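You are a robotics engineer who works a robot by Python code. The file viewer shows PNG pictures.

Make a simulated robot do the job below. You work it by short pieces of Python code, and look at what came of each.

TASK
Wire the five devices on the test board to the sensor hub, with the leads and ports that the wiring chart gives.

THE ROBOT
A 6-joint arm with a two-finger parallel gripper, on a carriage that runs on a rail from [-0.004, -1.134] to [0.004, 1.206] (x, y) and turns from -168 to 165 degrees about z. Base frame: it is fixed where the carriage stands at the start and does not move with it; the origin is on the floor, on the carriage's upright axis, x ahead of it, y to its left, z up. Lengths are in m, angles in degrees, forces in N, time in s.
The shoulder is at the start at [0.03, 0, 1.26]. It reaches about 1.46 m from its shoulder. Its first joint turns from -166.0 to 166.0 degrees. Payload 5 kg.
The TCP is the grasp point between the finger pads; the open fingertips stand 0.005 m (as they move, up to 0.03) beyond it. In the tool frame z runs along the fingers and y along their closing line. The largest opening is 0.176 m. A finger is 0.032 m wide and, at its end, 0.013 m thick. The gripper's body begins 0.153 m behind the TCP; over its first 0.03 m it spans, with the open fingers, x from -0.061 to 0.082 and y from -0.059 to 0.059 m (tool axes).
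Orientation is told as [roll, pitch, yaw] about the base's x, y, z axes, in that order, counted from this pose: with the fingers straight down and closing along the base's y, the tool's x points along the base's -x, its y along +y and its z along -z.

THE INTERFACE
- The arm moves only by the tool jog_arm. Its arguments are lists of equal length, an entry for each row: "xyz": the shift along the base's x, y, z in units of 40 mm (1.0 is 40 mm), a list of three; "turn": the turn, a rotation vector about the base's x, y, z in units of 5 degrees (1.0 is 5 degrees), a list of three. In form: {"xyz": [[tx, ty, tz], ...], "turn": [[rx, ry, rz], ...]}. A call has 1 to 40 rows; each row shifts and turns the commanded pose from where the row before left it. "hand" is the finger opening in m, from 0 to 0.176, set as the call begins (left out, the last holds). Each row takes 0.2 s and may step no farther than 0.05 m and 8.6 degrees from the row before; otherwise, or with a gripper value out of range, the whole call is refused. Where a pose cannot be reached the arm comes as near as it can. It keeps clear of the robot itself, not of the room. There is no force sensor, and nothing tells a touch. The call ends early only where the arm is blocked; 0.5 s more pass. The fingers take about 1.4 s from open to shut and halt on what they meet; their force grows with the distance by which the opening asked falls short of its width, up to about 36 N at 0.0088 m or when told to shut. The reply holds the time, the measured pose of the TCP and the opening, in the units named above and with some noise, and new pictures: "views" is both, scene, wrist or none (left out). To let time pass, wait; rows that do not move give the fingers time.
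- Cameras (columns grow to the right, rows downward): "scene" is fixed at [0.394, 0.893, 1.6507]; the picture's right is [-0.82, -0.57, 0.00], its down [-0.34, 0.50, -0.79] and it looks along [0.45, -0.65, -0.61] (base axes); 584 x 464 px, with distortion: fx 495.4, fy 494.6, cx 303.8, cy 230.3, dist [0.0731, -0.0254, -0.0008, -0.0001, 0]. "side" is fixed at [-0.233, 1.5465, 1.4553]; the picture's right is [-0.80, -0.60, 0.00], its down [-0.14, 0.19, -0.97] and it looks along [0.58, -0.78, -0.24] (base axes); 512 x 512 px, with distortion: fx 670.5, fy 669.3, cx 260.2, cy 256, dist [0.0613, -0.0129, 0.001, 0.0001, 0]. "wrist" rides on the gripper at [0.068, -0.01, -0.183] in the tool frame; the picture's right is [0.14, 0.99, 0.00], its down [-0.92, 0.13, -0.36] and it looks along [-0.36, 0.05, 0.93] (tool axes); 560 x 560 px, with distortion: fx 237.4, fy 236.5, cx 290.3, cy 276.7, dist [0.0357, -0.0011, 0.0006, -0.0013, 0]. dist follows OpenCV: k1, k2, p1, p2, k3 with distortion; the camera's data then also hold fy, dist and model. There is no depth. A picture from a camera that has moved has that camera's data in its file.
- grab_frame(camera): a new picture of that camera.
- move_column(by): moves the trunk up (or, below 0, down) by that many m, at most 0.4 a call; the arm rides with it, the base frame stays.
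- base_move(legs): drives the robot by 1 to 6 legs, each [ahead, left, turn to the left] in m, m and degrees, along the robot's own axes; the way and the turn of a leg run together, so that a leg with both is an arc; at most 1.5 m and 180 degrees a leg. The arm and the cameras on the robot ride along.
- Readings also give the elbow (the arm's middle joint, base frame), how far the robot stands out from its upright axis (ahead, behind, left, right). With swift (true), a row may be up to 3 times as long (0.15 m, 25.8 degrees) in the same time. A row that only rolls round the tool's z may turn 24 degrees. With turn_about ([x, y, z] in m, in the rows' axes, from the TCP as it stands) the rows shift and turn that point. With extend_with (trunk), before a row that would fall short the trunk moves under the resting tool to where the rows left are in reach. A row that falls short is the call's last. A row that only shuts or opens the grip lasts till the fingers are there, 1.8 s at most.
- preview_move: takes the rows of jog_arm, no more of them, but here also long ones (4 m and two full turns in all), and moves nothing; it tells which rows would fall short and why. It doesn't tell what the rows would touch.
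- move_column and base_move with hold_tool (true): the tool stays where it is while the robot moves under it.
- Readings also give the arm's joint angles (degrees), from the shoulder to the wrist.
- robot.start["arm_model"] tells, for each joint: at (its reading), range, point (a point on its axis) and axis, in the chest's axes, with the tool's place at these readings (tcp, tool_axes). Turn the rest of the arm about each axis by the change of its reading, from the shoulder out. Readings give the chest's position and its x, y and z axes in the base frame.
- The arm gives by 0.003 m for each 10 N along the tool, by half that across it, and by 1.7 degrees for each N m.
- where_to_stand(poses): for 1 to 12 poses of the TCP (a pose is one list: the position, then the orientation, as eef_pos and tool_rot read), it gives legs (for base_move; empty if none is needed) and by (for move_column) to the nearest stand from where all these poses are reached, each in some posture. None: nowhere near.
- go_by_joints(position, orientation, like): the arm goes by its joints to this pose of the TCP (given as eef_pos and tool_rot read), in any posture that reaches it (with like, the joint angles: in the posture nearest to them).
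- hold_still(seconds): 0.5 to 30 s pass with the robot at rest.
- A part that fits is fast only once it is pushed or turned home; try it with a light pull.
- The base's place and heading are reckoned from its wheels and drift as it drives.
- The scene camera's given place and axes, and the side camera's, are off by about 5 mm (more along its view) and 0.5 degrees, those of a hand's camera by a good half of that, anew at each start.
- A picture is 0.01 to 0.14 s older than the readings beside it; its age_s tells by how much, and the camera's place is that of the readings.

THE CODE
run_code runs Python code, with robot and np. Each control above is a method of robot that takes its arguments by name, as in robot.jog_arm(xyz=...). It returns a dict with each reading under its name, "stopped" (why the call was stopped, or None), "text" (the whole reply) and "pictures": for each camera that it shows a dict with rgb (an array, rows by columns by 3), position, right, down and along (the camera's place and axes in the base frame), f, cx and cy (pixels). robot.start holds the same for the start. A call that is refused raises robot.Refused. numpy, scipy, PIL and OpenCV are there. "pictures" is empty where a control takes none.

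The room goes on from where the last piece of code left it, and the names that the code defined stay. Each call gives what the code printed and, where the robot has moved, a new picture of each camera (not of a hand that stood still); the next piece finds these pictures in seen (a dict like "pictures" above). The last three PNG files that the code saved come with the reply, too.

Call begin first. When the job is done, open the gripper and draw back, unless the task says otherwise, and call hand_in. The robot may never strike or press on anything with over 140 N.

Request:
begin()

```text
The code runs in /workdir/runs/start0.
clock: 0.0
eef_pos: [0.5006, -0.456, 1.1544]
tool_rot: [0.0, 0.0, -0.1]
width: 0.176
joint angles: [44.1, 25.9, 0.0, 115.2, 0.0, 38.9, -44.1]
elbow: [0.2647, -0.2248, 1.8258]
trunk travel left (down, up): [-0.227, 0.123]
robot x, y, heading: [-0.0035, -0.0002, -0.2]
stands out: [0.573, 0.247, 1.436, 1.365]
chest position: [-0.0004, 0.0013, 1.2603]
chest axes: [[1.0, 0.0, 0.0], [0.0, 1.0, 0.0], [0.0, 0.0, 1.0]]
at 0 s; pictures: scene, wrist, side
```

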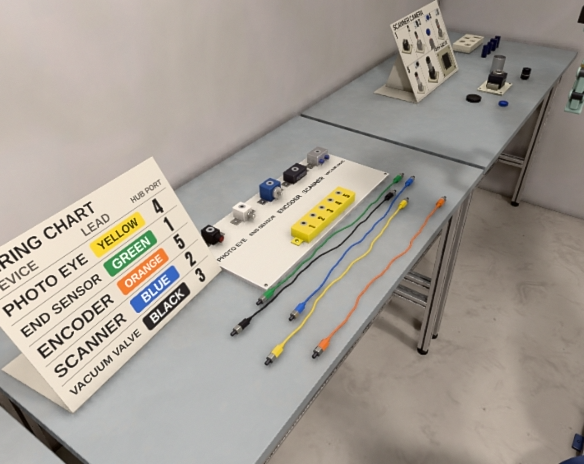

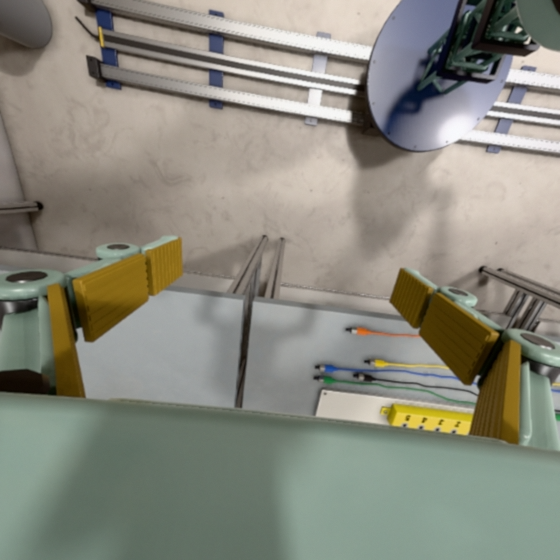

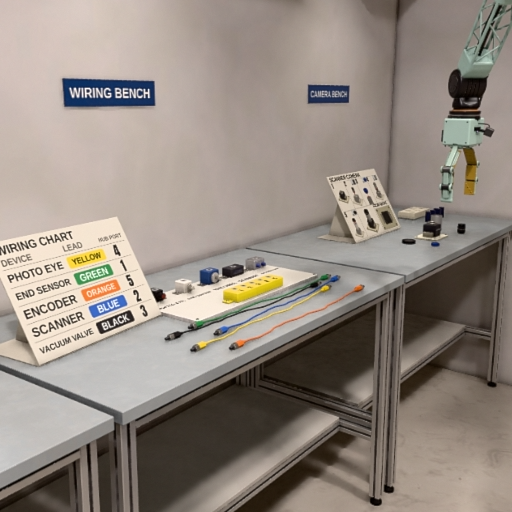

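```python
import numpy as np, cv2, json, time
from PIL import Image
print(robot.start.keys())
for k,v in robot.start.items():
    if k not in('pictures',): print(k, v)
for k,p in robot.start['pictures'].items():
    print(k, {a:b for a,b in p.items() if a!='rgb'})
def save(rgb,name,box=None,s=2):
    im=Image.fromarray(rgb)
    if box: im=im.crop(box)
    im=im.resize((int(im.width*s),int(im.height*s)),Image.BICUBIC); im.save(name)
P=robot.start['pictures']
save(P['scene']['rgb'],'a.png',(180,120,460,380),4)
save(P['side']['rgb'],'b.png',(0,200,400,380),3)
```

```text
dict_keys(['stopped', 'text', 'clock', 'eef_pos', 'tool_rot', 'width', 'joint angles', 'elbow', 'trunk travel left (down, up)', 'robot x, y, heading', 'stands out', 'chest position', 'chest axes', 'pictures', 'arm_model'])
stopped None
text clock: 0.0
eef_pos: [0.5006, -0.456, 1.1544]
tool_rot: [0.0, 0.0, -0.1]
width: 0.176
joint angles: [44.1, 25.9, 0.0, 115.2, 0.0, 38.9, -44.1]
elbow: [0.2647, -0.2248, 1.8258]
trunk travel left (down, up): [-0.227, 0.123]
robot x, y, heading: [-0.0035, -0.0002, -0.2]
stands out: [0.573, 0.247, 1.436, 1.365]
chest position: [-0.0004, 0.0013, 1.2603]
chest axes: [[1.0, 0.0, 0.0], [0.0, 1.0, 0.0], [0.0, 0.0, 1.0]]
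clock 0.0
eef_pos [0.5006, -0.456, 1.1544]
tool_rot [0.0, 0.0, -0.1]
width 0.176
joint angles [44.1, 25.9, 0.0, 115.2, 0.0, 38.9, -44.1]
elbow [0.2647, -0.2248, 1.8258]
trunk travel left (down, up) [-0.227, 0.123]
robot x, y, heading [-0.0035, -0.0002, -0.2]
stands out [0.573, 0.247, 1.436, 1.365]
chest position [-0.0004, 0.0013, 1.2603]
chest axes [[1.0, 0.0, 0.0], [0.0, 1.0, 0.0], [0.0, 0.0, 1.0]]
arm_model {'at': [44.07, 25.89, 0.0, 115.18, 0.0, 38.93, -44.07], 'range': [[-164.0, 164.0], [-84.0, 118.0], [0.0, 0.0], [2.0, 147.0], [-164.0, 164.0], [-115.0, 115.0], [-172.0, 172.0]], 'point': [[0.03, 0.0, -0.178], [0.03, 0.0, 0.0], [0.0912, -0.0592, 0.1753], [0.2629, -0.2254, 0.5647], [0.356, -0.3156, 0.4759], [0.5005, -0.4554, 0.2271], [0.5005, -0.4554, 0.1571]], 'axis': [[0.0, 0.0, -1.0], [0.6955, 0.7185, 0.0], [0.0, 0.0, 0.0], [0.6955, 0.7185, 0.0], [0.4515, -0.4371, -0.7779], [0.6955, 0.7186, 0.0], [0.0, -0.0001, -1.0]], 'slides': [False, False, False, False, False, False, False], 'tcp': [0.5005, -0.4554, -0.1059], 'tool_axes': [[-1.0, -0.0001, 0.0], [-0.0001, 1.0, -0.0001], [0.0, -0.0001, -1.0]]}
scene {'position': array([0.394 , 0.893 , 1.6507]), 'right': array([-0.8243, -0.5662,  0.    ]), 'down': array([-0.3445,  0.5015, -0.7936]), 'along': array([ 0.4493, -0.6542, -0.6084]), 'f': 495.4, 'cx': 303.8, 'cy': 230.3, 'fy': 494.6, 'dist': array([ 0.0731, -0.0254, -0.0008, -0.0001,  0.    ]), 'model': 'radial', 'age_s': 0.078}
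wrist {'position': array([ 0.4337, -0.4637,  1.3364]), 'right': array([-0.1395,  0.9902,  0.    ]), 'down': array([0.923 , 0.1299, 0.3623]), 'along': array([ 0.3587,  0.0506, -0.9321]), 'f': 237.4, 'cx': 290.3, 'cy': 276.7, 'fy': 236.5, 'dist': array([ 0.0357, -0.0011,  0.0006, -0.0013,  0.    ]), 'model': 'radial', 'age_s': 0.108}
side {'position': array([-0.233 ,  1.5465,  1.4553]), 'right': array([-0.8008, -0.5989,  0.    ]), 'down': array([-0.1427,  0.1908, -0.9712]), 'along': array([ 0.5817, -0.7777, -0.2383]), 'f': 670.5, 'cx': 260.2, 'cy': 256.0, 'fy': 669.3, 'dist': array([ 0.0613, -0.0129,  0.001 ,  0.0001,  0.    ]), 'model': 'radial', 'age_s': 0.108}
at 0 s; pictures: a.png, b.png
```

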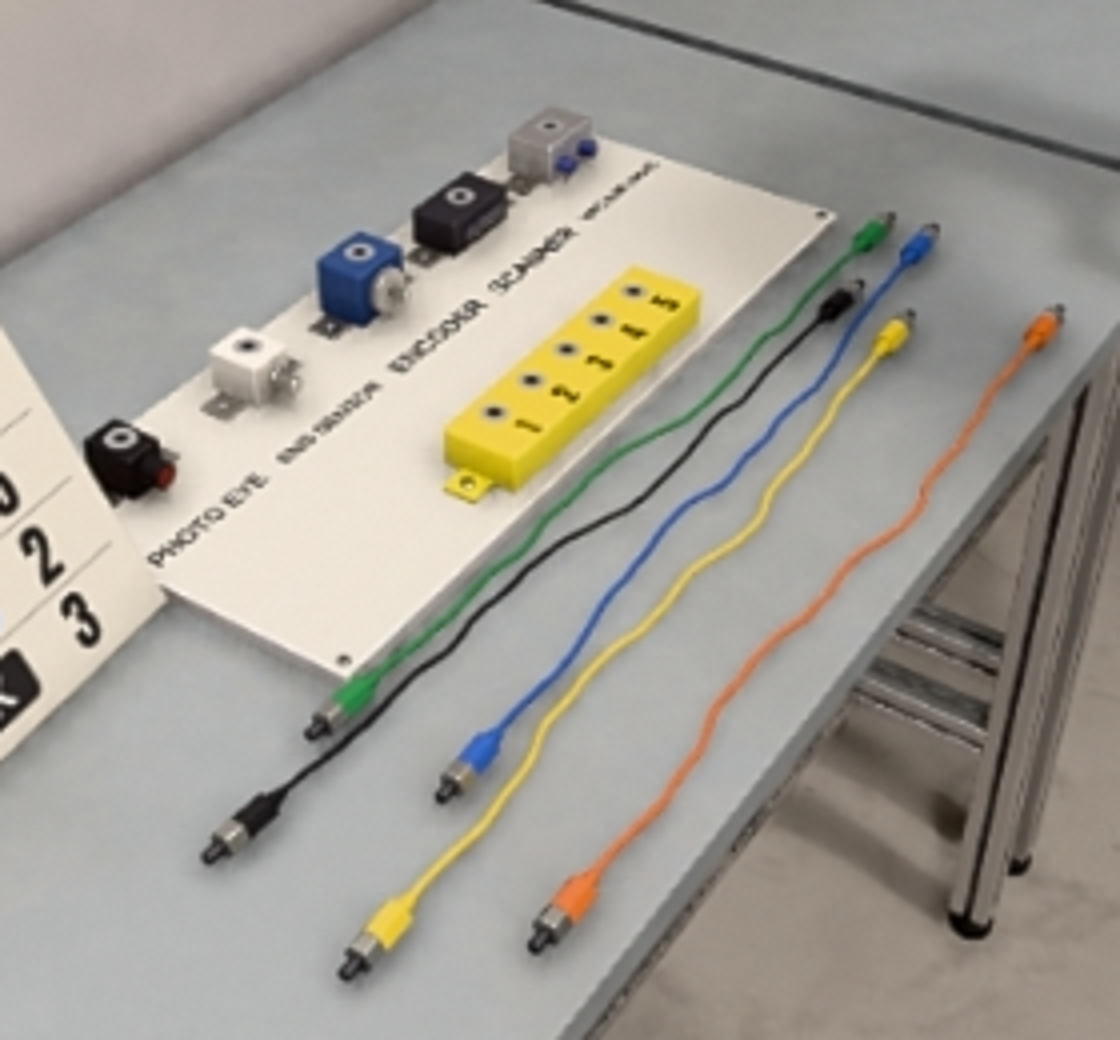

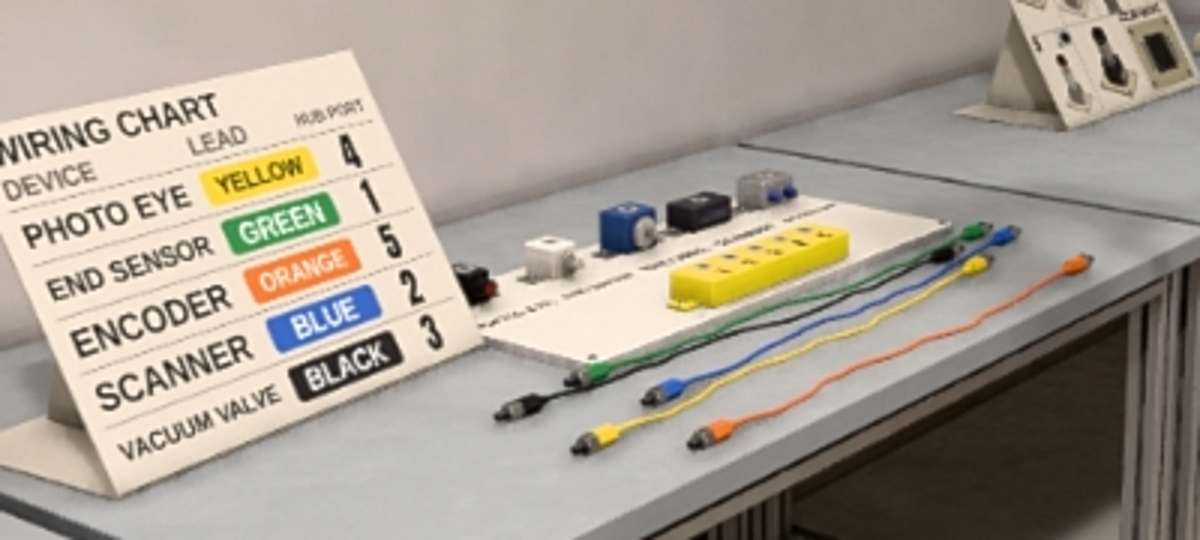

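```python
from scipy.spatial.transform import Rotation as Rot
def K(p): return np.array([[p['f'],0,p['cx']],[0,p['fy'],p['cy']],[0,0,1.]])
def Rc(p): return np.array([p['right'],p['down'],p['along']]).T
def ray(p,uv):
    n=cv2.undistortPoints(np.array([[uv]],float),K(p),np.array(p['dist'],float))[0,0]
    d=Rc(p)@np.array([n[0],n[1],1.]); return np.array(p['position'],float),d/np.linalg.norm(d)
def proj(p,X):
    X=np.atleast_2d(np.array(X,float)); Y=(X-p['position'])@Rc(p)
    return cv2.projectPoints(Y,np.zeros(3),np.zeros(3),K(p),np.array(p['dist'],float))[0][:,0].squeeze()
def onz(p,uv,z):
    o,d=ray(p,uv); return o+d*(z-o[2])/d[2]
def tri(obs):
    A=np.zeros((3,3));b=np.zeros(3);rs=[ray(p,uv) for p,uv in obs]
    for o,d in rs:
        M=np.eye(3)-np.outer(d,d);A+=M;b+=M@o
    X=np.linalg.solve(A,b)
    return X,[round(float(np.linalg.norm(np.cross(X-o,d))),4) for o,d in rs]
np.set_printoptions(precision=4,suppress=True,linewidth=150)
sc=P['scene'];sd=P['side']
def A_(u,v): return (180+(u+.5)/4-.5,120+(v+.5)/4-.5)
def B_(u,v): return ((u+.5)/3-.5,200+(v+.5)/3-.5)
pts={'hub1':((494,412),(701,267)),'hub5':((634,291),(809,230)),'end':((247,346),(549,241)),'enc':((360,251),(627,208)),'scan':((460,196),(700,197)),'vac':((549,126),(765,174)),
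'gL':((312,734),(568,383)),'kL':((207,858),(497,415)),'bL':((441,797),(645,402)),'yL':((345,973),(576,450)),'oL':((536,947),(692,444)),'oR':((1060,310),(1090,259)),'bR':((935,227),(1016,230)),
'screw1':((344,659),(592,357)),'screw2':((822,214),(941,222))}
for k,(a,b) in pts.items():
    print(k,*tri([(sc,A_(*a)),(sd,B_(*b))]))
```

```text
hub1 [0.9859 0.0432 0.8806] [0.0052, 0.0052]
hub5 [ 0.9851 -0.1353  0.8792] [0.0027, 0.0027]
end [1.1621 0.0789 0.8851] [0.0032, 0.0032]
enc [ 1.1655 -0.0495  0.893 ] [0.0043, 0.0043]
scan [ 1.1627 -0.1707  0.8807] [0.0036, 0.0036]
vac [ 1.1658 -0.2976  0.8824] [0.0043, 0.0043]
gL [0.9223 0.3112 0.8483] [0.0032, 0.0032]
kL [0.9087 0.4135 0.8524] [0.0028, 0.0028]
bL [0.8348 0.3094 0.8496] [0.0031, 0.0031]
yL [0.8056 0.4292 0.8508] [0.0025, 0.0025]
oL [0.737  0.365  0.8521] [0.0033, 0.0033]
oR [ 0.7428 -0.3215  0.8487] [0.007, 0.007]
bR [ 0.8662 -0.3777  0.8481] [0.0076, 0.0076]
screw1 [0.9409 0.2585 0.8541] [0.0035, 0.0035]
screw2 [ 0.9441 -0.3418  0.8518] [0.0071, 0.0071]
at 0 s; pictures: none, as the robot has not moved
```

```python
import pickle
R0=np.diag([-1.,1,-1])
def rpy2R(r): return Rot.from_euler('xyz',r,degrees=True).as_matrix()@R0
def R2rpy(R): return Rot.from_matrix(R@R0).as_euler('xyz',degrees=True)
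def Rx(a): return Rot.from_euler('x',a,degrees=True).as_matrix()
def Ry(a): return Rot.from_euler('y',a,degrees=True).as_matrix()
def Rz(a): return Rot.from_euler('z',a,degrees=True).as_matrix()
def TR(yaw,tilt): # tilt>0: fingers point to the camera side (pickup); tilt<0: forward (insertion)
    return Rz(yaw)@Ry(tilt)@R0
S={'p':np.array([0.5005,-0.4554+0.0,1.1544]),'R':rpy2R([0,0,0]),'last':robot.start}
def meas(r=None):
    r=r or S['last']; return np.array(r['eef_pos']),rpy2R(r['tool_rot'])
def rows_to(p,R,p0=None,R0_=None,step=0.03,ang=6.0,ease=True):
    p0=S['p'] if p0 is None else p0; Ra=S['R'] if R0_ is None else R0_
    d=np.array(p)-p0; rv=Rot.from_matrix(R@Ra.T).as_rotvec(degrees=True)
    n=max(1,int(np.ceil(max(np.linalg.norm(d)/step,np.linalg.norm(rv)/ang))))
    w=np.ones(n)
    if ease and n>=3: w=np.r_[0.35,0.7,np.ones(n-1),0.7,0.35]
    w=w/w.sum()
    return [(d*k/0.04).tolist() for k in w],[(rv*k/5).tolist() for k in w]
def jog(xyz,turn,hand=None,views=None,quiet=False):
    for i in range(0,len(xyz),40):
        kw=dict(xyz=xyz[i:i+40],turn=turn[i:i+40])
        if hand is not None: kw['hand']=hand
        if views and i+40>=len(xyz): kw['views']=views
        r=robot.jog_arm(**kw); S['last']=r
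        for a,b in zip(kw['xyz'],kw['turn']):
            S['p']=S['p']+np.array(a)*0.04; S['R']=Rot.from_rotvec(np.array(b)*5,degrees=True).as_matrix()@S['R']
        if r['stopped']:
            print('STOPPED',r['stopped'],r['text']); S['p'],S['R']=meas(r); raise RuntimeError('stopped')
    if not quiet: rep(r)
    return r
def rep(r=None):
    r=r or S['last'];p,R=meas(r)
    print('t',r['clock'],'pos',p,'err mm',np.round((p-S['p'])*1e3,1),'rot err',np.round(Rot.from_matrix(R@S['R'].T).as_rotvec(degrees=True),2),'w',r['width'],'q',r['joint angles'])
def go(p=None,R=None,hand=None,step=0.03,ang=6.0,views=None,quiet=False):
    p=S['p'] if p is None else np.array(p,float); R=S['R'] if R is None else R
    x,t=rows_to(p,R,step=step,ang=ang); return jog(x,t,hand,views,quiet)
def prev(p,R):
    x,t=rows_to(p,R,step=0.05,ang=8,ease=False); r=robot.preview_move(xyz=x,turn=t); print(r['text']); return r
def grab(c='wrist'):
    r=robot.grab_frame(camera=c); return r
print(TR(0,-35)[:,2],TR(0,35)[:,2])
r=grab(); print(r['text'], r.keys())
prev([0.9,-0.05,1.10],TR(0,0))
```

```text
[ 0.5736  0.     -0.8192] [-0.5736  0.     -0.8192]
taken dict_keys(['stopped', 'text', 'taken', 'pictures'])
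every row is in reach
at 0 s; pictures: scene, wrist, side
```

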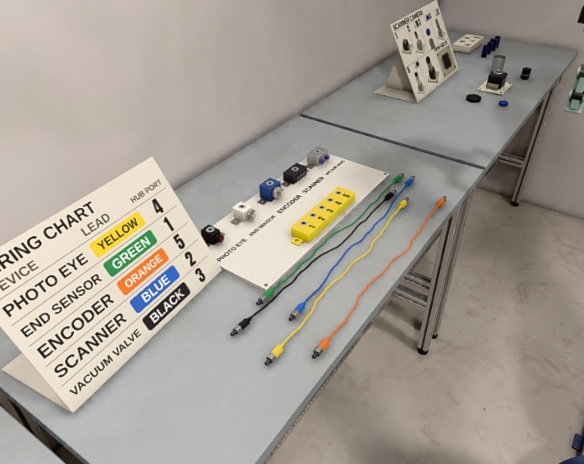

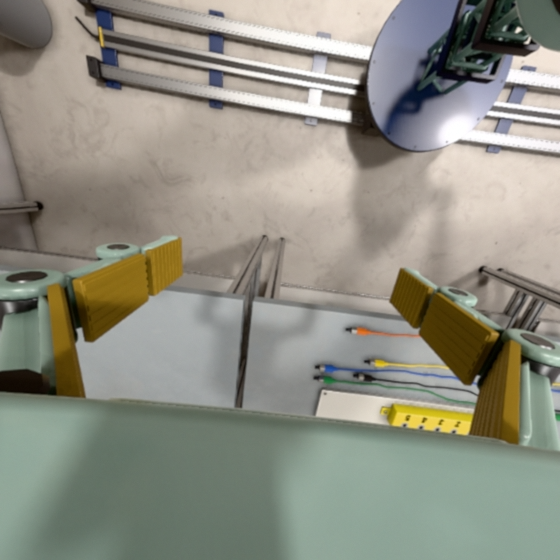

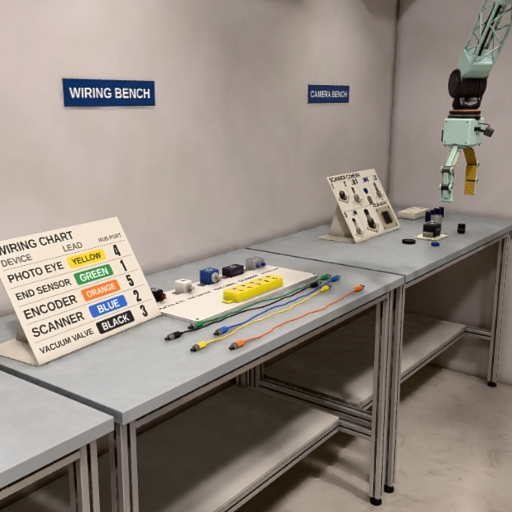

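```python
LIB={}
def snap(name,n=1,cam='wrist'):
    ps=[robot.grab_frame(camera=cam)['pictures'][cam] for i in range(n)]
    p=dict(ps[0]); p['rgb']=np.clip(np.mean([q['rgb'].astype(float) for q in ps],0)+.5,0,255).astype(np.uint8)
    for k in('position','right','down','along'): p[k]=np.mean([q[k] for q in ps],0)
    p['cp']=S['p'].copy();p['cR']=S['R'].copy();p['mp'],p['mR']=meas(); p['w']=S['last']['width']
    LIB[name]=p; return p
go([1.08,-0.05,1.08],TR(0,0))
p=snap('ov',3); save(p['rgb'],'a.png',(0,0,560,450),2)
print({k:v for k,v in p.items() if k!='rgb'})
```

```text
t 5.9 pos [ 1.0811 -0.049   1.0789] err mm [ 1.1  1.  -1.1] rot err [-0.2  0.3  0. ] w 0.176 q [2.6, 62.1, 0.0, 47.2, -0.1, 71.0, -2.6]
{'position': array([ 1.0142, -0.0585,  1.2618]), 'right': array([-0.1388,  0.9903, -0.0031]), 'down': array([0.9245, 0.1307, 0.358 ]), 'along': array([ 0.3548,  0.0469, -0.9338]), 'f': 237.4, 'cx': 290.3, 'cy': 276.7, 'fy': 236.5, 'dist': array([ 0.0357, -0.0011,  0.0006, -0.0013,  0.    ]), 'model': 'radial', 'age_s': 0.081, 'cp': array([ 1.08, -0.05,  1.08]), 'cR': array([[-1.,  0.,  0.],
       [ 0.,  1.,  0.],
       [ 0.,  0., -1.]]), 'mp': array([ 1.0811, -0.049 ,  1.0789]), 'mR': array([[-1.    , -0.    , -0.0052],
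       [-0.    ,  1.    , -0.0035],
       [ 0.0052, -0.0035, -1.    ]]), 'w': 0.176}
at 6 s; pictures: scene, wrist, side, a.png
```

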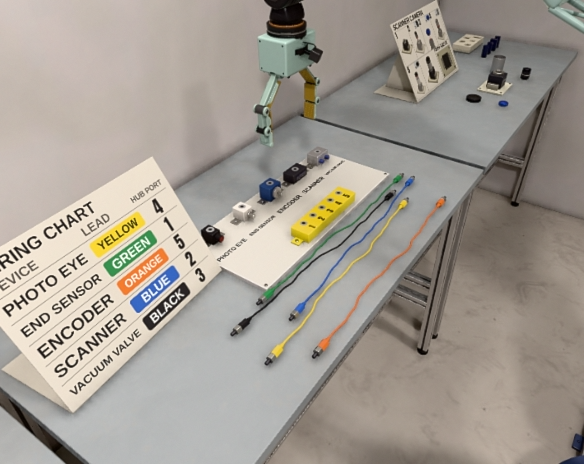

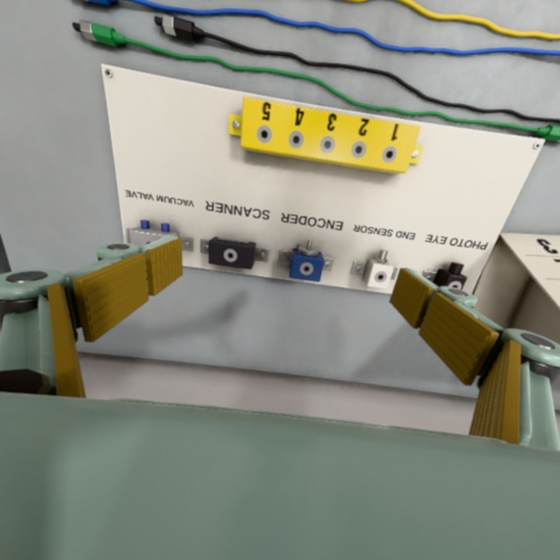

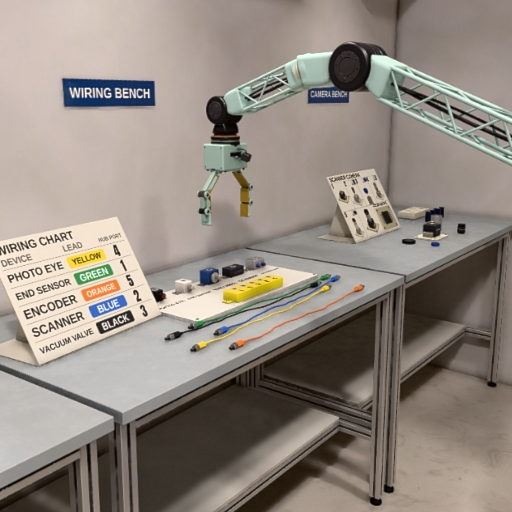

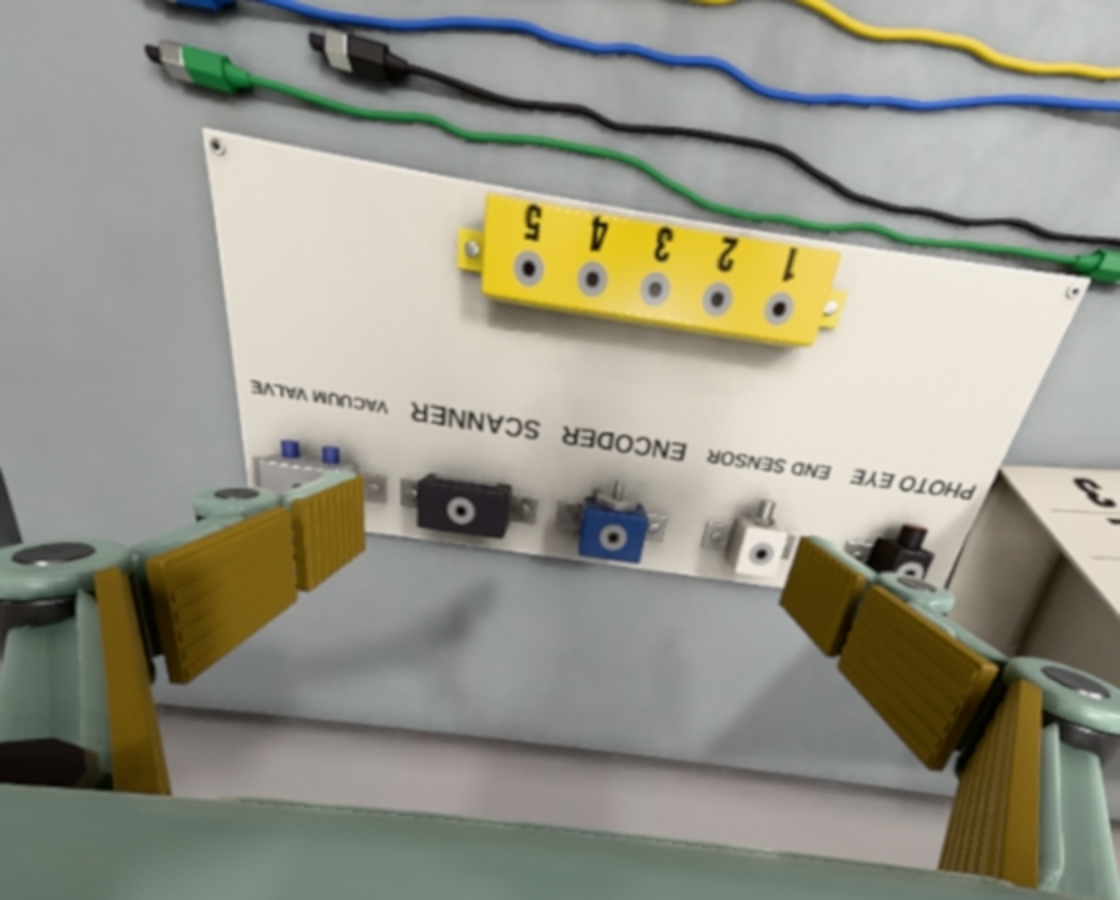

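```python
go([1.03,-0.05,0.96],TR(0,-15),hand=0.04)
robot.hold_still(seconds=0.5)
p=snap('h1',4); save(p['rgb'],'a.png',(100,50,500,350),3)
q=snap('h1s',3,'scene'); save(q['rgb'],'b.png',(230,50,430,250),4)
q=snap('h1d',3,'side'); save(q['rgb'],'c.png',(160,130,360,330),4)
```

```text
t 8.0 pos [ 1.0296 -0.0503  0.9594] err mm [-0.4 -0.3 -0.6] rot err [ 0.1  -0.2   0.03] w 0.0394 q [3.1, 55.3, 0.0, 81.6, 1.7, 28.0, -4.4]
at 8 s; pictures: scene, wrist, side, a.png, b.png, c.png
```

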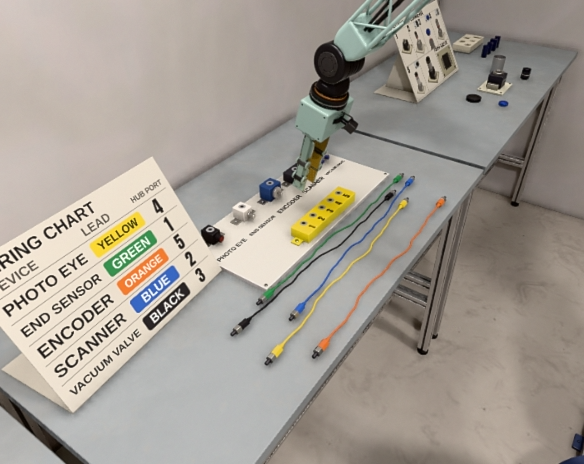

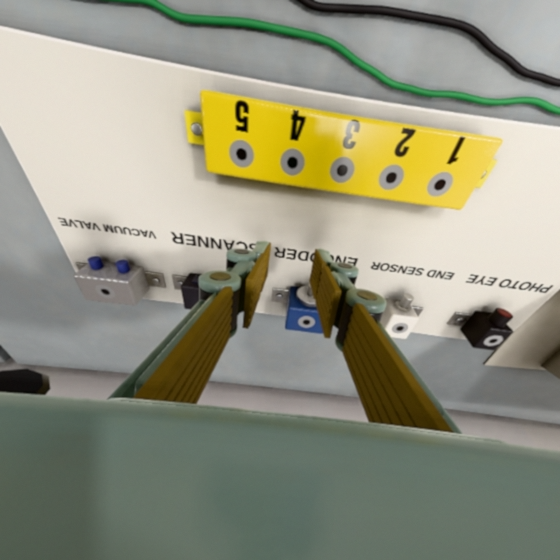

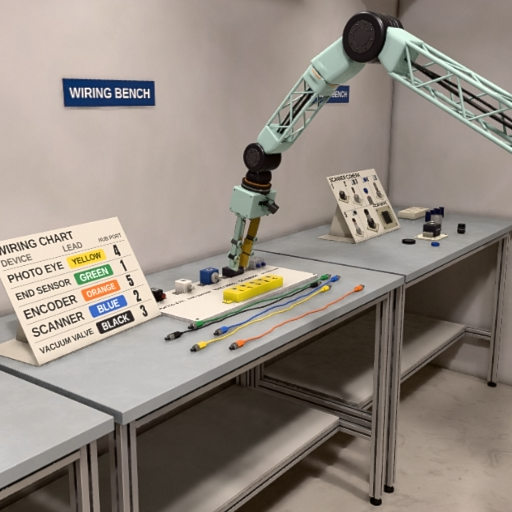

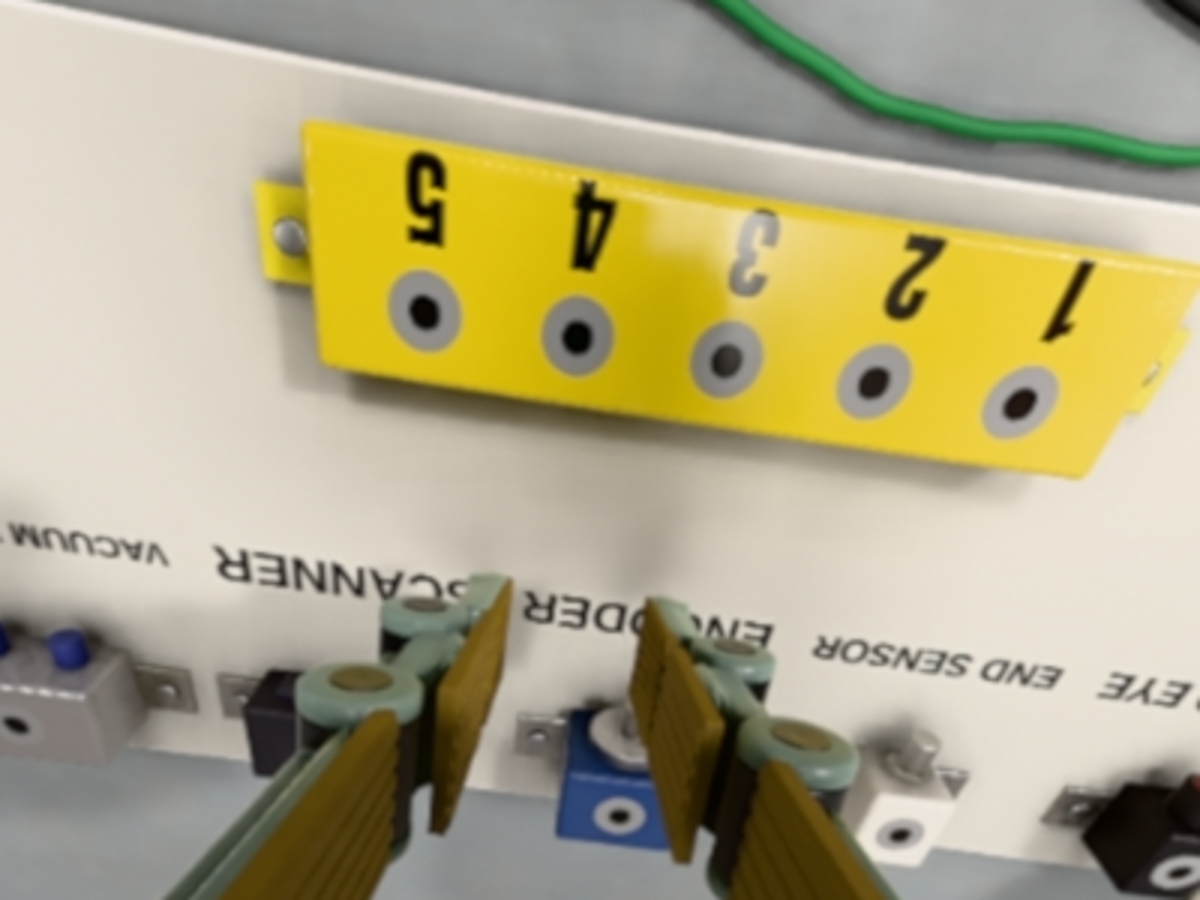

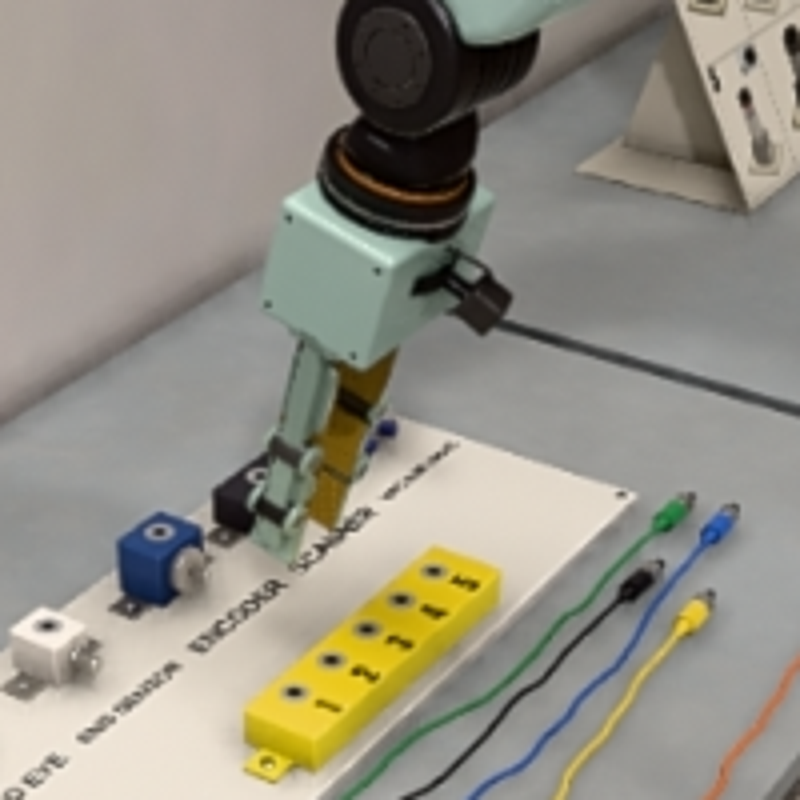

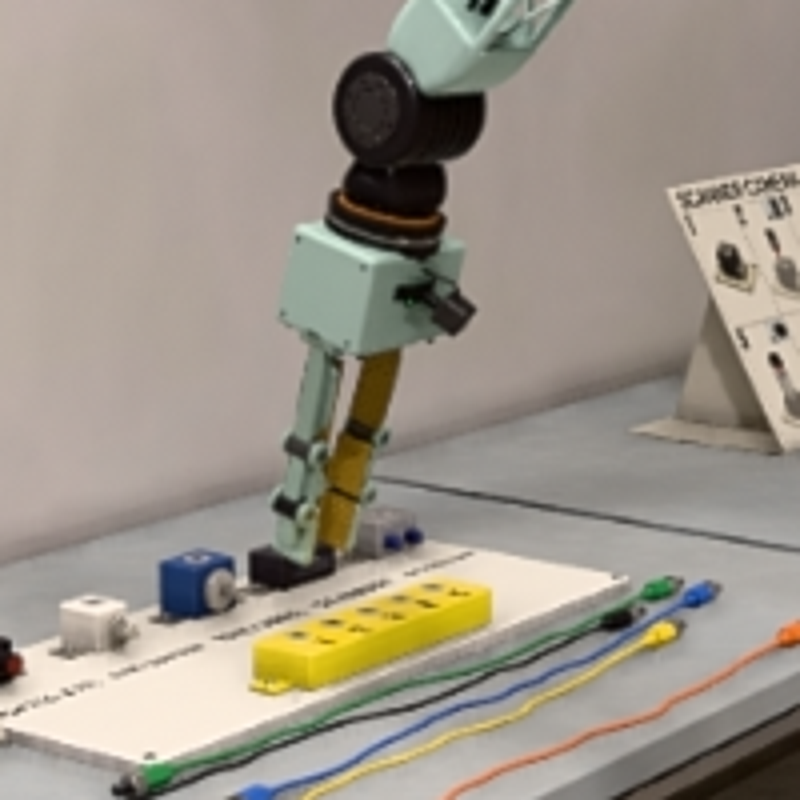

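```python
def stat(n=8):
    ps=[];rs=[];qs=[];ws=[]
    for i in range(n):
        r=robot.hold_still(seconds=0.5);S['last']=r;p,R=meas(r);ps.append(p-S['p']);rs.append(Rot.from_matrix(R@S['R'].T).as_rotvec(degrees=True));qs.append(r['joint angles']);ws.append(r['width'])
    return np.array(ps)*1e3,np.array(rs),np.array(qs),np.array(ws)
a,b,c,w=stat(10);print(a.mean(0),a.std(0),b.mean(0),b.std(0),c.std(0),w)
print(S['last']['text'])
cam=[robot.grab_frame(camera='wrist')['pictures']['wrist'] for i in range(6)]
for c in cam: print(c['position'],c['along'])
```

```text
[-0.25 -0.1  -0.68] [0.05 0.   0.04] [-0.0965  0.1001 -0.1258] [0. 0. 0.] [0. 0. 0. 0. 0. 0. 0.] [0.0394 0.0394 0.0394 0.0394 0.0394 0.0394 0.0394 0.0394 0.0394 0.0394]
clock: 13.6
eef_pos: [1.0298, -0.0501, 0.9593]
tool_rot: [-0.1, -14.9, -0.1]
width: 0.0394
joint angles: [3.1, 55.3, 0.0, 81.4, 1.7, 28.3, -4.4]
elbow: [0.5887, -0.0301, 1.5923]
trunk travel left (down, up): [-0.227, 0.123]
robot x, y, heading: [-0.0035, -0.0002, -0.2]
stands out: [1.053, 0.247, 1.436, 1.365]
chest position: [-0.0004, 0.0013, 1.2603]
chest axes: [[1.0, 0.0, 0.0], [0.0, 1.0, 0.0], [0.0, 0.0, 1.0]]
[ 0.9194 -0.0585  1.1175] [ 0.589   0.0494 -0.8066]
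[ 0.9194 -0.0585  1.1175] [ 0.589   0.0494 -0.8066]
[ 0.9194 -0.0585  1.1175] [ 0.589   0.0494 -0.8066]
[ 0.9194 -0.0585  1.1175] [ 0.589   0.0494 -0.8066]
[ 0.9194 -0.0585  1.1175] [ 0.589   0.0494 -0.8066]
[ 0.9194 -0.0585  1.1175] [ 0.589   0.0494 -0.8066]
at 14 s; pictures: scene, wrist, side
```

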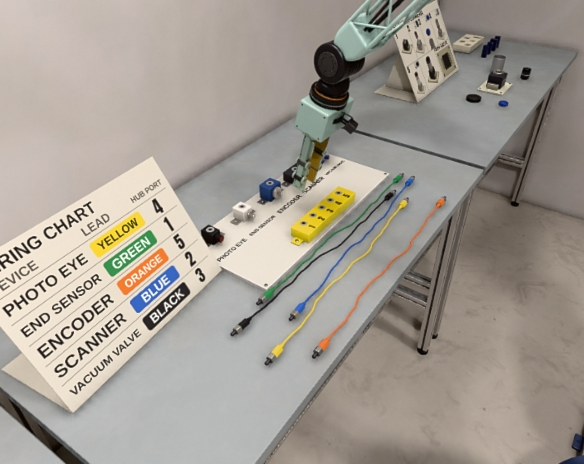

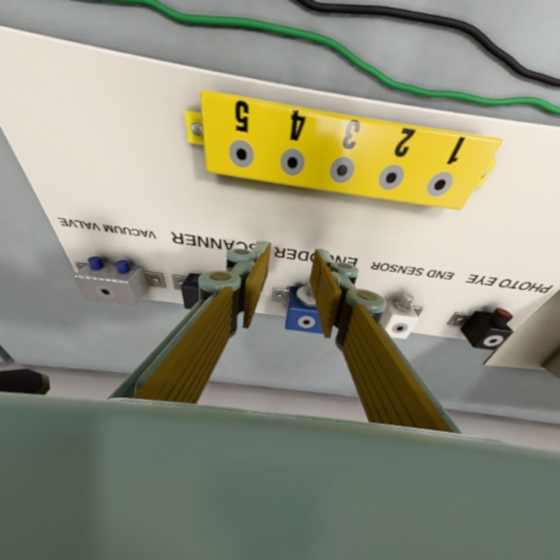

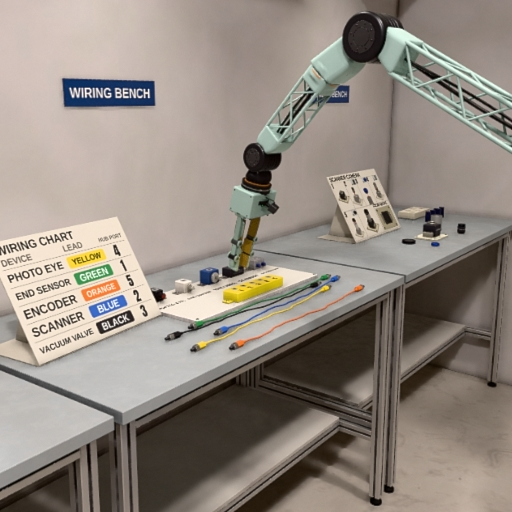

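```python
for a,b in [((152,157),(118,217)),((221,270),(162,314)),((73,412),(38,365))]: print(tri([(sc,a),(sd,b)]))
def settle(t=0.6):
    S['last']=robot.hold_still(seconds=t); return S['last']
views=[([1.03,-0.05,0.96],-40,-10),([1.03,-0.05,0.96],40,-10),([1.0,-0.05,0.97],80,5),([1.0,-0.05,0.99],0,15),([1.0,-0.07,0.97],-80,5),
([1.02,-0.12,0.95],0,-30),([1.02,0.02,0.95],0,-30),([1.19,0.10,0.97],0,-25),([1.19,-0.02,0.97],0,-25),([1.19,-0.12,0.97],0,-25),([1.19,-0.24,0.96],0,-25),([1.2,-0.2,0.97],-40,-10),([1.2,-0.1,0.97],40,-10),([1.2,0.1,0.97],40,-20)]
for i,(p_,y,t) in enumerate(views):
    go(p_,TR(y,t),quiet=True); settle(0.8); rep(); snap('c%d'%i,2)
def sheet(ims,name,cols=4,s=1):
    h,w=ims[0].shape[:2]; rows=(len(ims)+cols-1)//cols; out=np.zeros((rows*h,cols*w,3),np.uint8)
    for i,m in enumerate(ims): out[i//cols*h:(i//cols+1)*h,i%cols*w:(i%cols+1)*w]=m
    save(out,name,s=s)
sheet([LIB['c%d'%i]['rgb'][:420] for i in range(14)],'a.png',4,0.75)
```

```text
(array([1.2226, 0.2783, 1.1071]), [0.0008, 0.0008])
(array([1.0649, 0.2711, 0.8455]), [0.0012, 0.0012])
(array([1.0252, 0.7015, 0.8489]), [0.0026, 0.0026])
t 16.8 pos [ 1.029  -0.0474  0.9584] err mm [-1.   2.6 -1.6] rot err [-0.06 -0.08 -0.2 ] w 0.0394 q [0.6, 58.0, 0.0, 73.7, -9.8, 40.8, 46.6]
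t 21.5 pos [ 1.0288 -0.0477  0.9584] err mm [-1.2  2.3 -1.6] rot err [ 0.14 -0.01  0.02] w 0.0394 q [5.2, 58.3, 0.0, 72.9, 10.8, 42.2, -52.8]
t 24.9 pos [ 0.9999 -0.0472  0.9687] err mm [-0.1  2.8 -1.3] rot err [-0.   0.  -0.2] w 0.0394 q [1.1, 58.9, 0.0, 69.6, -6.3, 52.5, -77.1]
t 29.4 pos [ 1.001  -0.0479  0.9884] err mm [ 1.   2.1 -1.6] rot err [-0.19 -0.1   0.15] w 0.0394 q [2.5, 66.7, 0.0, 49.2, -0.9, 78.9, -2.4]
t 34.0 pos [ 1.     -0.0673  0.9689] err mm [ 0.   2.7 -1.1] rot err [ 0.02 -0.1   0.19] w 0.0394 q [5.7, 59.2, 0.0, 68.7, 6.0, 53.5, 70.5]
t 39.2 pos [ 1.0185 -0.1195  0.9511] err mm [-1.5  0.5  1.1] rot err [ 0.09  0.2  -0.25] w 0.0394 q [8.2, 53.0, 0.0, 95.1, 58.8, 4.6, -65.5]
t 42.3 pos [1.0185 0.0209 0.9491] err mm [-1.5  0.9 -0.9] rot err [ 0.26 -0.5   0.35] w 0.0394 q [-1.3, 52.6, 0.0, 97.1, 58.1, -0.4, -57.0]
t 48.1 pos [1.19   0.1015 0.9689] err mm [-0.   1.5 -1.1] rot err [ 0.36 -0.5   0.27] w 0.0394 q [-5.6, 64.8, 0.0, 59.6, -3.9, 30.2, 8.3]
t 50.8 pos [ 1.1905 -0.0174  0.9696] err mm [ 0.5  2.6 -0.4] rot err [ 0.27 -0.5   0.23] w 0.0394 q [1.1, 64.3, 0.0, 60.6, 1.9, 29.5, -2.7]
t 53.4 pos [ 1.1871 -0.1201  0.9696] err mm [-2.9 -0.1 -0.4] rot err [ 0.36 -0.6   0.27] w 0.0394 q [6.8, 64.8, 0.0, 59.4, 6.7, 30.6, -12.0]
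t 56.2 pos [ 1.1891 -0.2396  0.9582] err mm [-0.9  0.4 -1.8] rot err [ 0.45 -0.6   0.31] w 0.0394 q [13.4, 67.6, 0.0, 53.8, 11.1, 34.1, -21.4]
t 59.6 pos [ 1.1968 -0.2022  0.9684] err mm [-3.2 -2.2 -1.6] rot err [-0.38 -1.74  3.05] w 0.0394 q [8.4, 85.2, 0.0, 7.0, -5.0, 77.3, 29.3]
t 64.1 pos [ 1.1934 -0.1095  0.9715] err mm [-6.6 -9.5  1.5] rot err [ 1.7  -0.56 -2.61] w 0.0394 q [7.8, 85.4, 0.0, 8.6, 8.9, 78.6, -46.3]
t 67.5 pos [1.1941 0.0906 0.9688] err mm [-5.9 -9.4 -1.2] rot err [ 1.88 -0.42 -2.64] w 0.0394 q [-0.6, 71.0, 0.0, 45.2, 18.4, 48.4, -46.9]
at 68 s; pictures: scene, wrist, side, a.png
```

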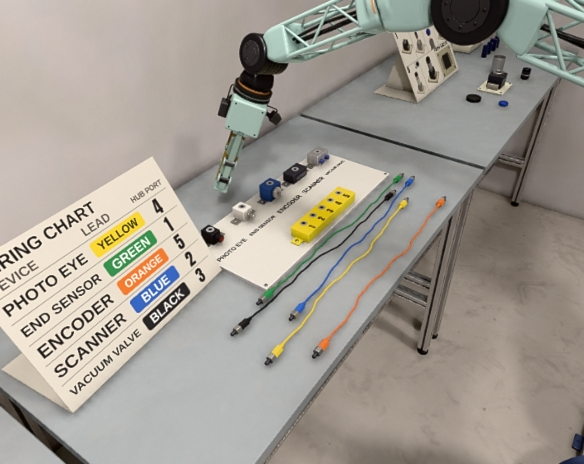

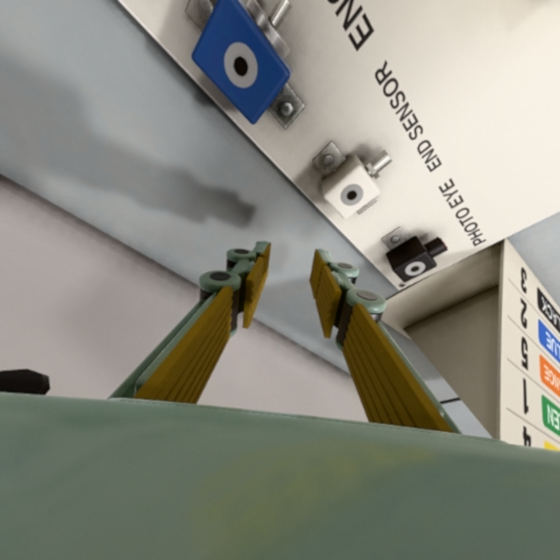

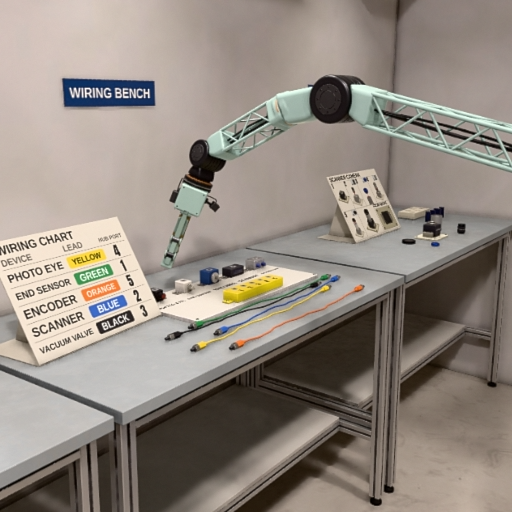

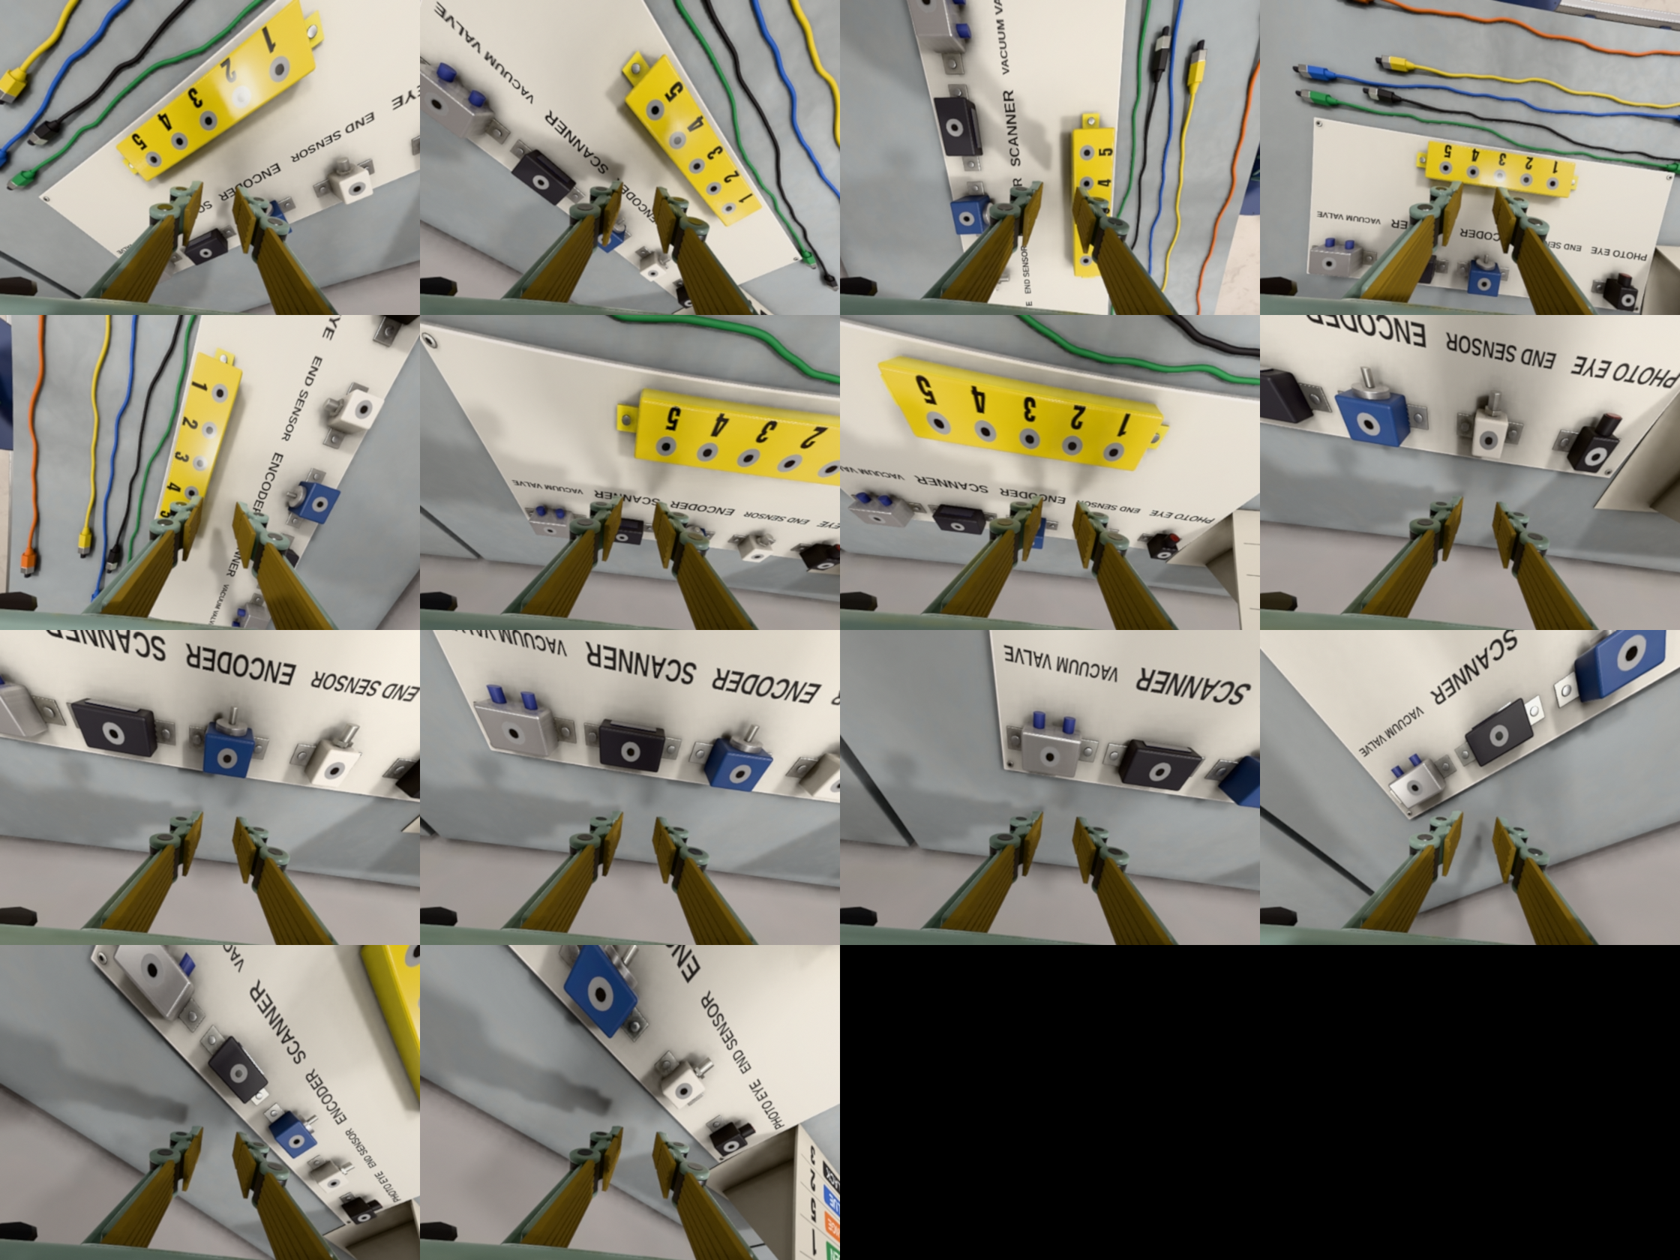

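```python
print(S['last']['text'])
S['p'],S['R']=meas()
from scipy.optimize import least_squares
from scipy import ndimage as ndi
PORT={'h1':[0.986,0.043,0.88],'h2':[0.986,-0.002,0.88],'h3':[0.986,-0.046,0.88],'h4':[0.986,-0.09,0.88],'h5':[0.986,-0.135,0.88],
'photo':[1.165,0.20,0.885],'end':[1.163,0.079,0.885],'enc':[1.165,-0.05,0.893],'scan':[1.163,-0.171,0.881],'vac':[1.166,-0.298,0.882]}
# first guesses from two wrist views
h1=LIB['h1'];ov=LIB['ov']
g={'h5':((241,154),(264,134)),'h4':((292,162),(296,139)),'h3':((342,170),(327,144)),'h2':((391,177),(358,149)),'h1':((440,184),(389,154))}
for k,(a,b) in g.items(): print(k,*tri([(h1,a),(ov,b)]))
for k,(a,b) in {'photo':((492,340),(415,268)),'end':((400,328),(352,194)),'enc':((306,322),(241,65))}.items(): print(k,*tri([(h1,a),(LIB['c13'],b)]))
print(tri([(h1,(105,291)),(LIB['c12'],(203,34))]))
```

```text
clock: 67.5
eef_pos: [1.1941, 0.0906, 0.9688]
tool_rot: [1.3, -21.5, 36.9]
width: 0.0394
joint angles: [-0.6, 71.0, 0.0, 45.2, 18.4, 48.4, -46.9]
elbow: [0.6605, 0.0046, 1.4475]
trunk travel left (down, up): [-0.244, 0.106]
robot x, y, heading: [-0.0035, -0.0002, -0.2]
stands out: [1.234, 0.247, 1.436, 1.365]
chest position: [0.0002, 0.0002, 1.2767]
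chest axes: [[1.0, 0.0, 0.0], [0.0, 1.0, 0.0], [0.0, 0.0, 1.0]]
h5 [ 0.9585 -0.1007  0.9086] [0.0006, 0.0006]
h4 [ 0.9583 -0.0596  0.91  ] [0.0002, 0.0002]
h3 [ 0.9584 -0.0192  0.911 ] [0.0002, 0.0002]
h2 [0.9585 0.0218 0.9097] [0.0, 0.0]
h1 [0.9588 0.0635 0.9083] [0.0002, 0.0002]
photo [1.1292 0.218  0.9093] [0.0002, 0.0002]
end [1.1285 0.1    0.9095] [0.0002, 0.0002]
enc [ 1.1287 -0.0183  0.9185] [0.0005, 0.0005]
(array([ 1.1296, -0.2584,  0.905 ]), [0.0005, 0.0005])
at 68 s; pictures: none, as the robot has not moved
```

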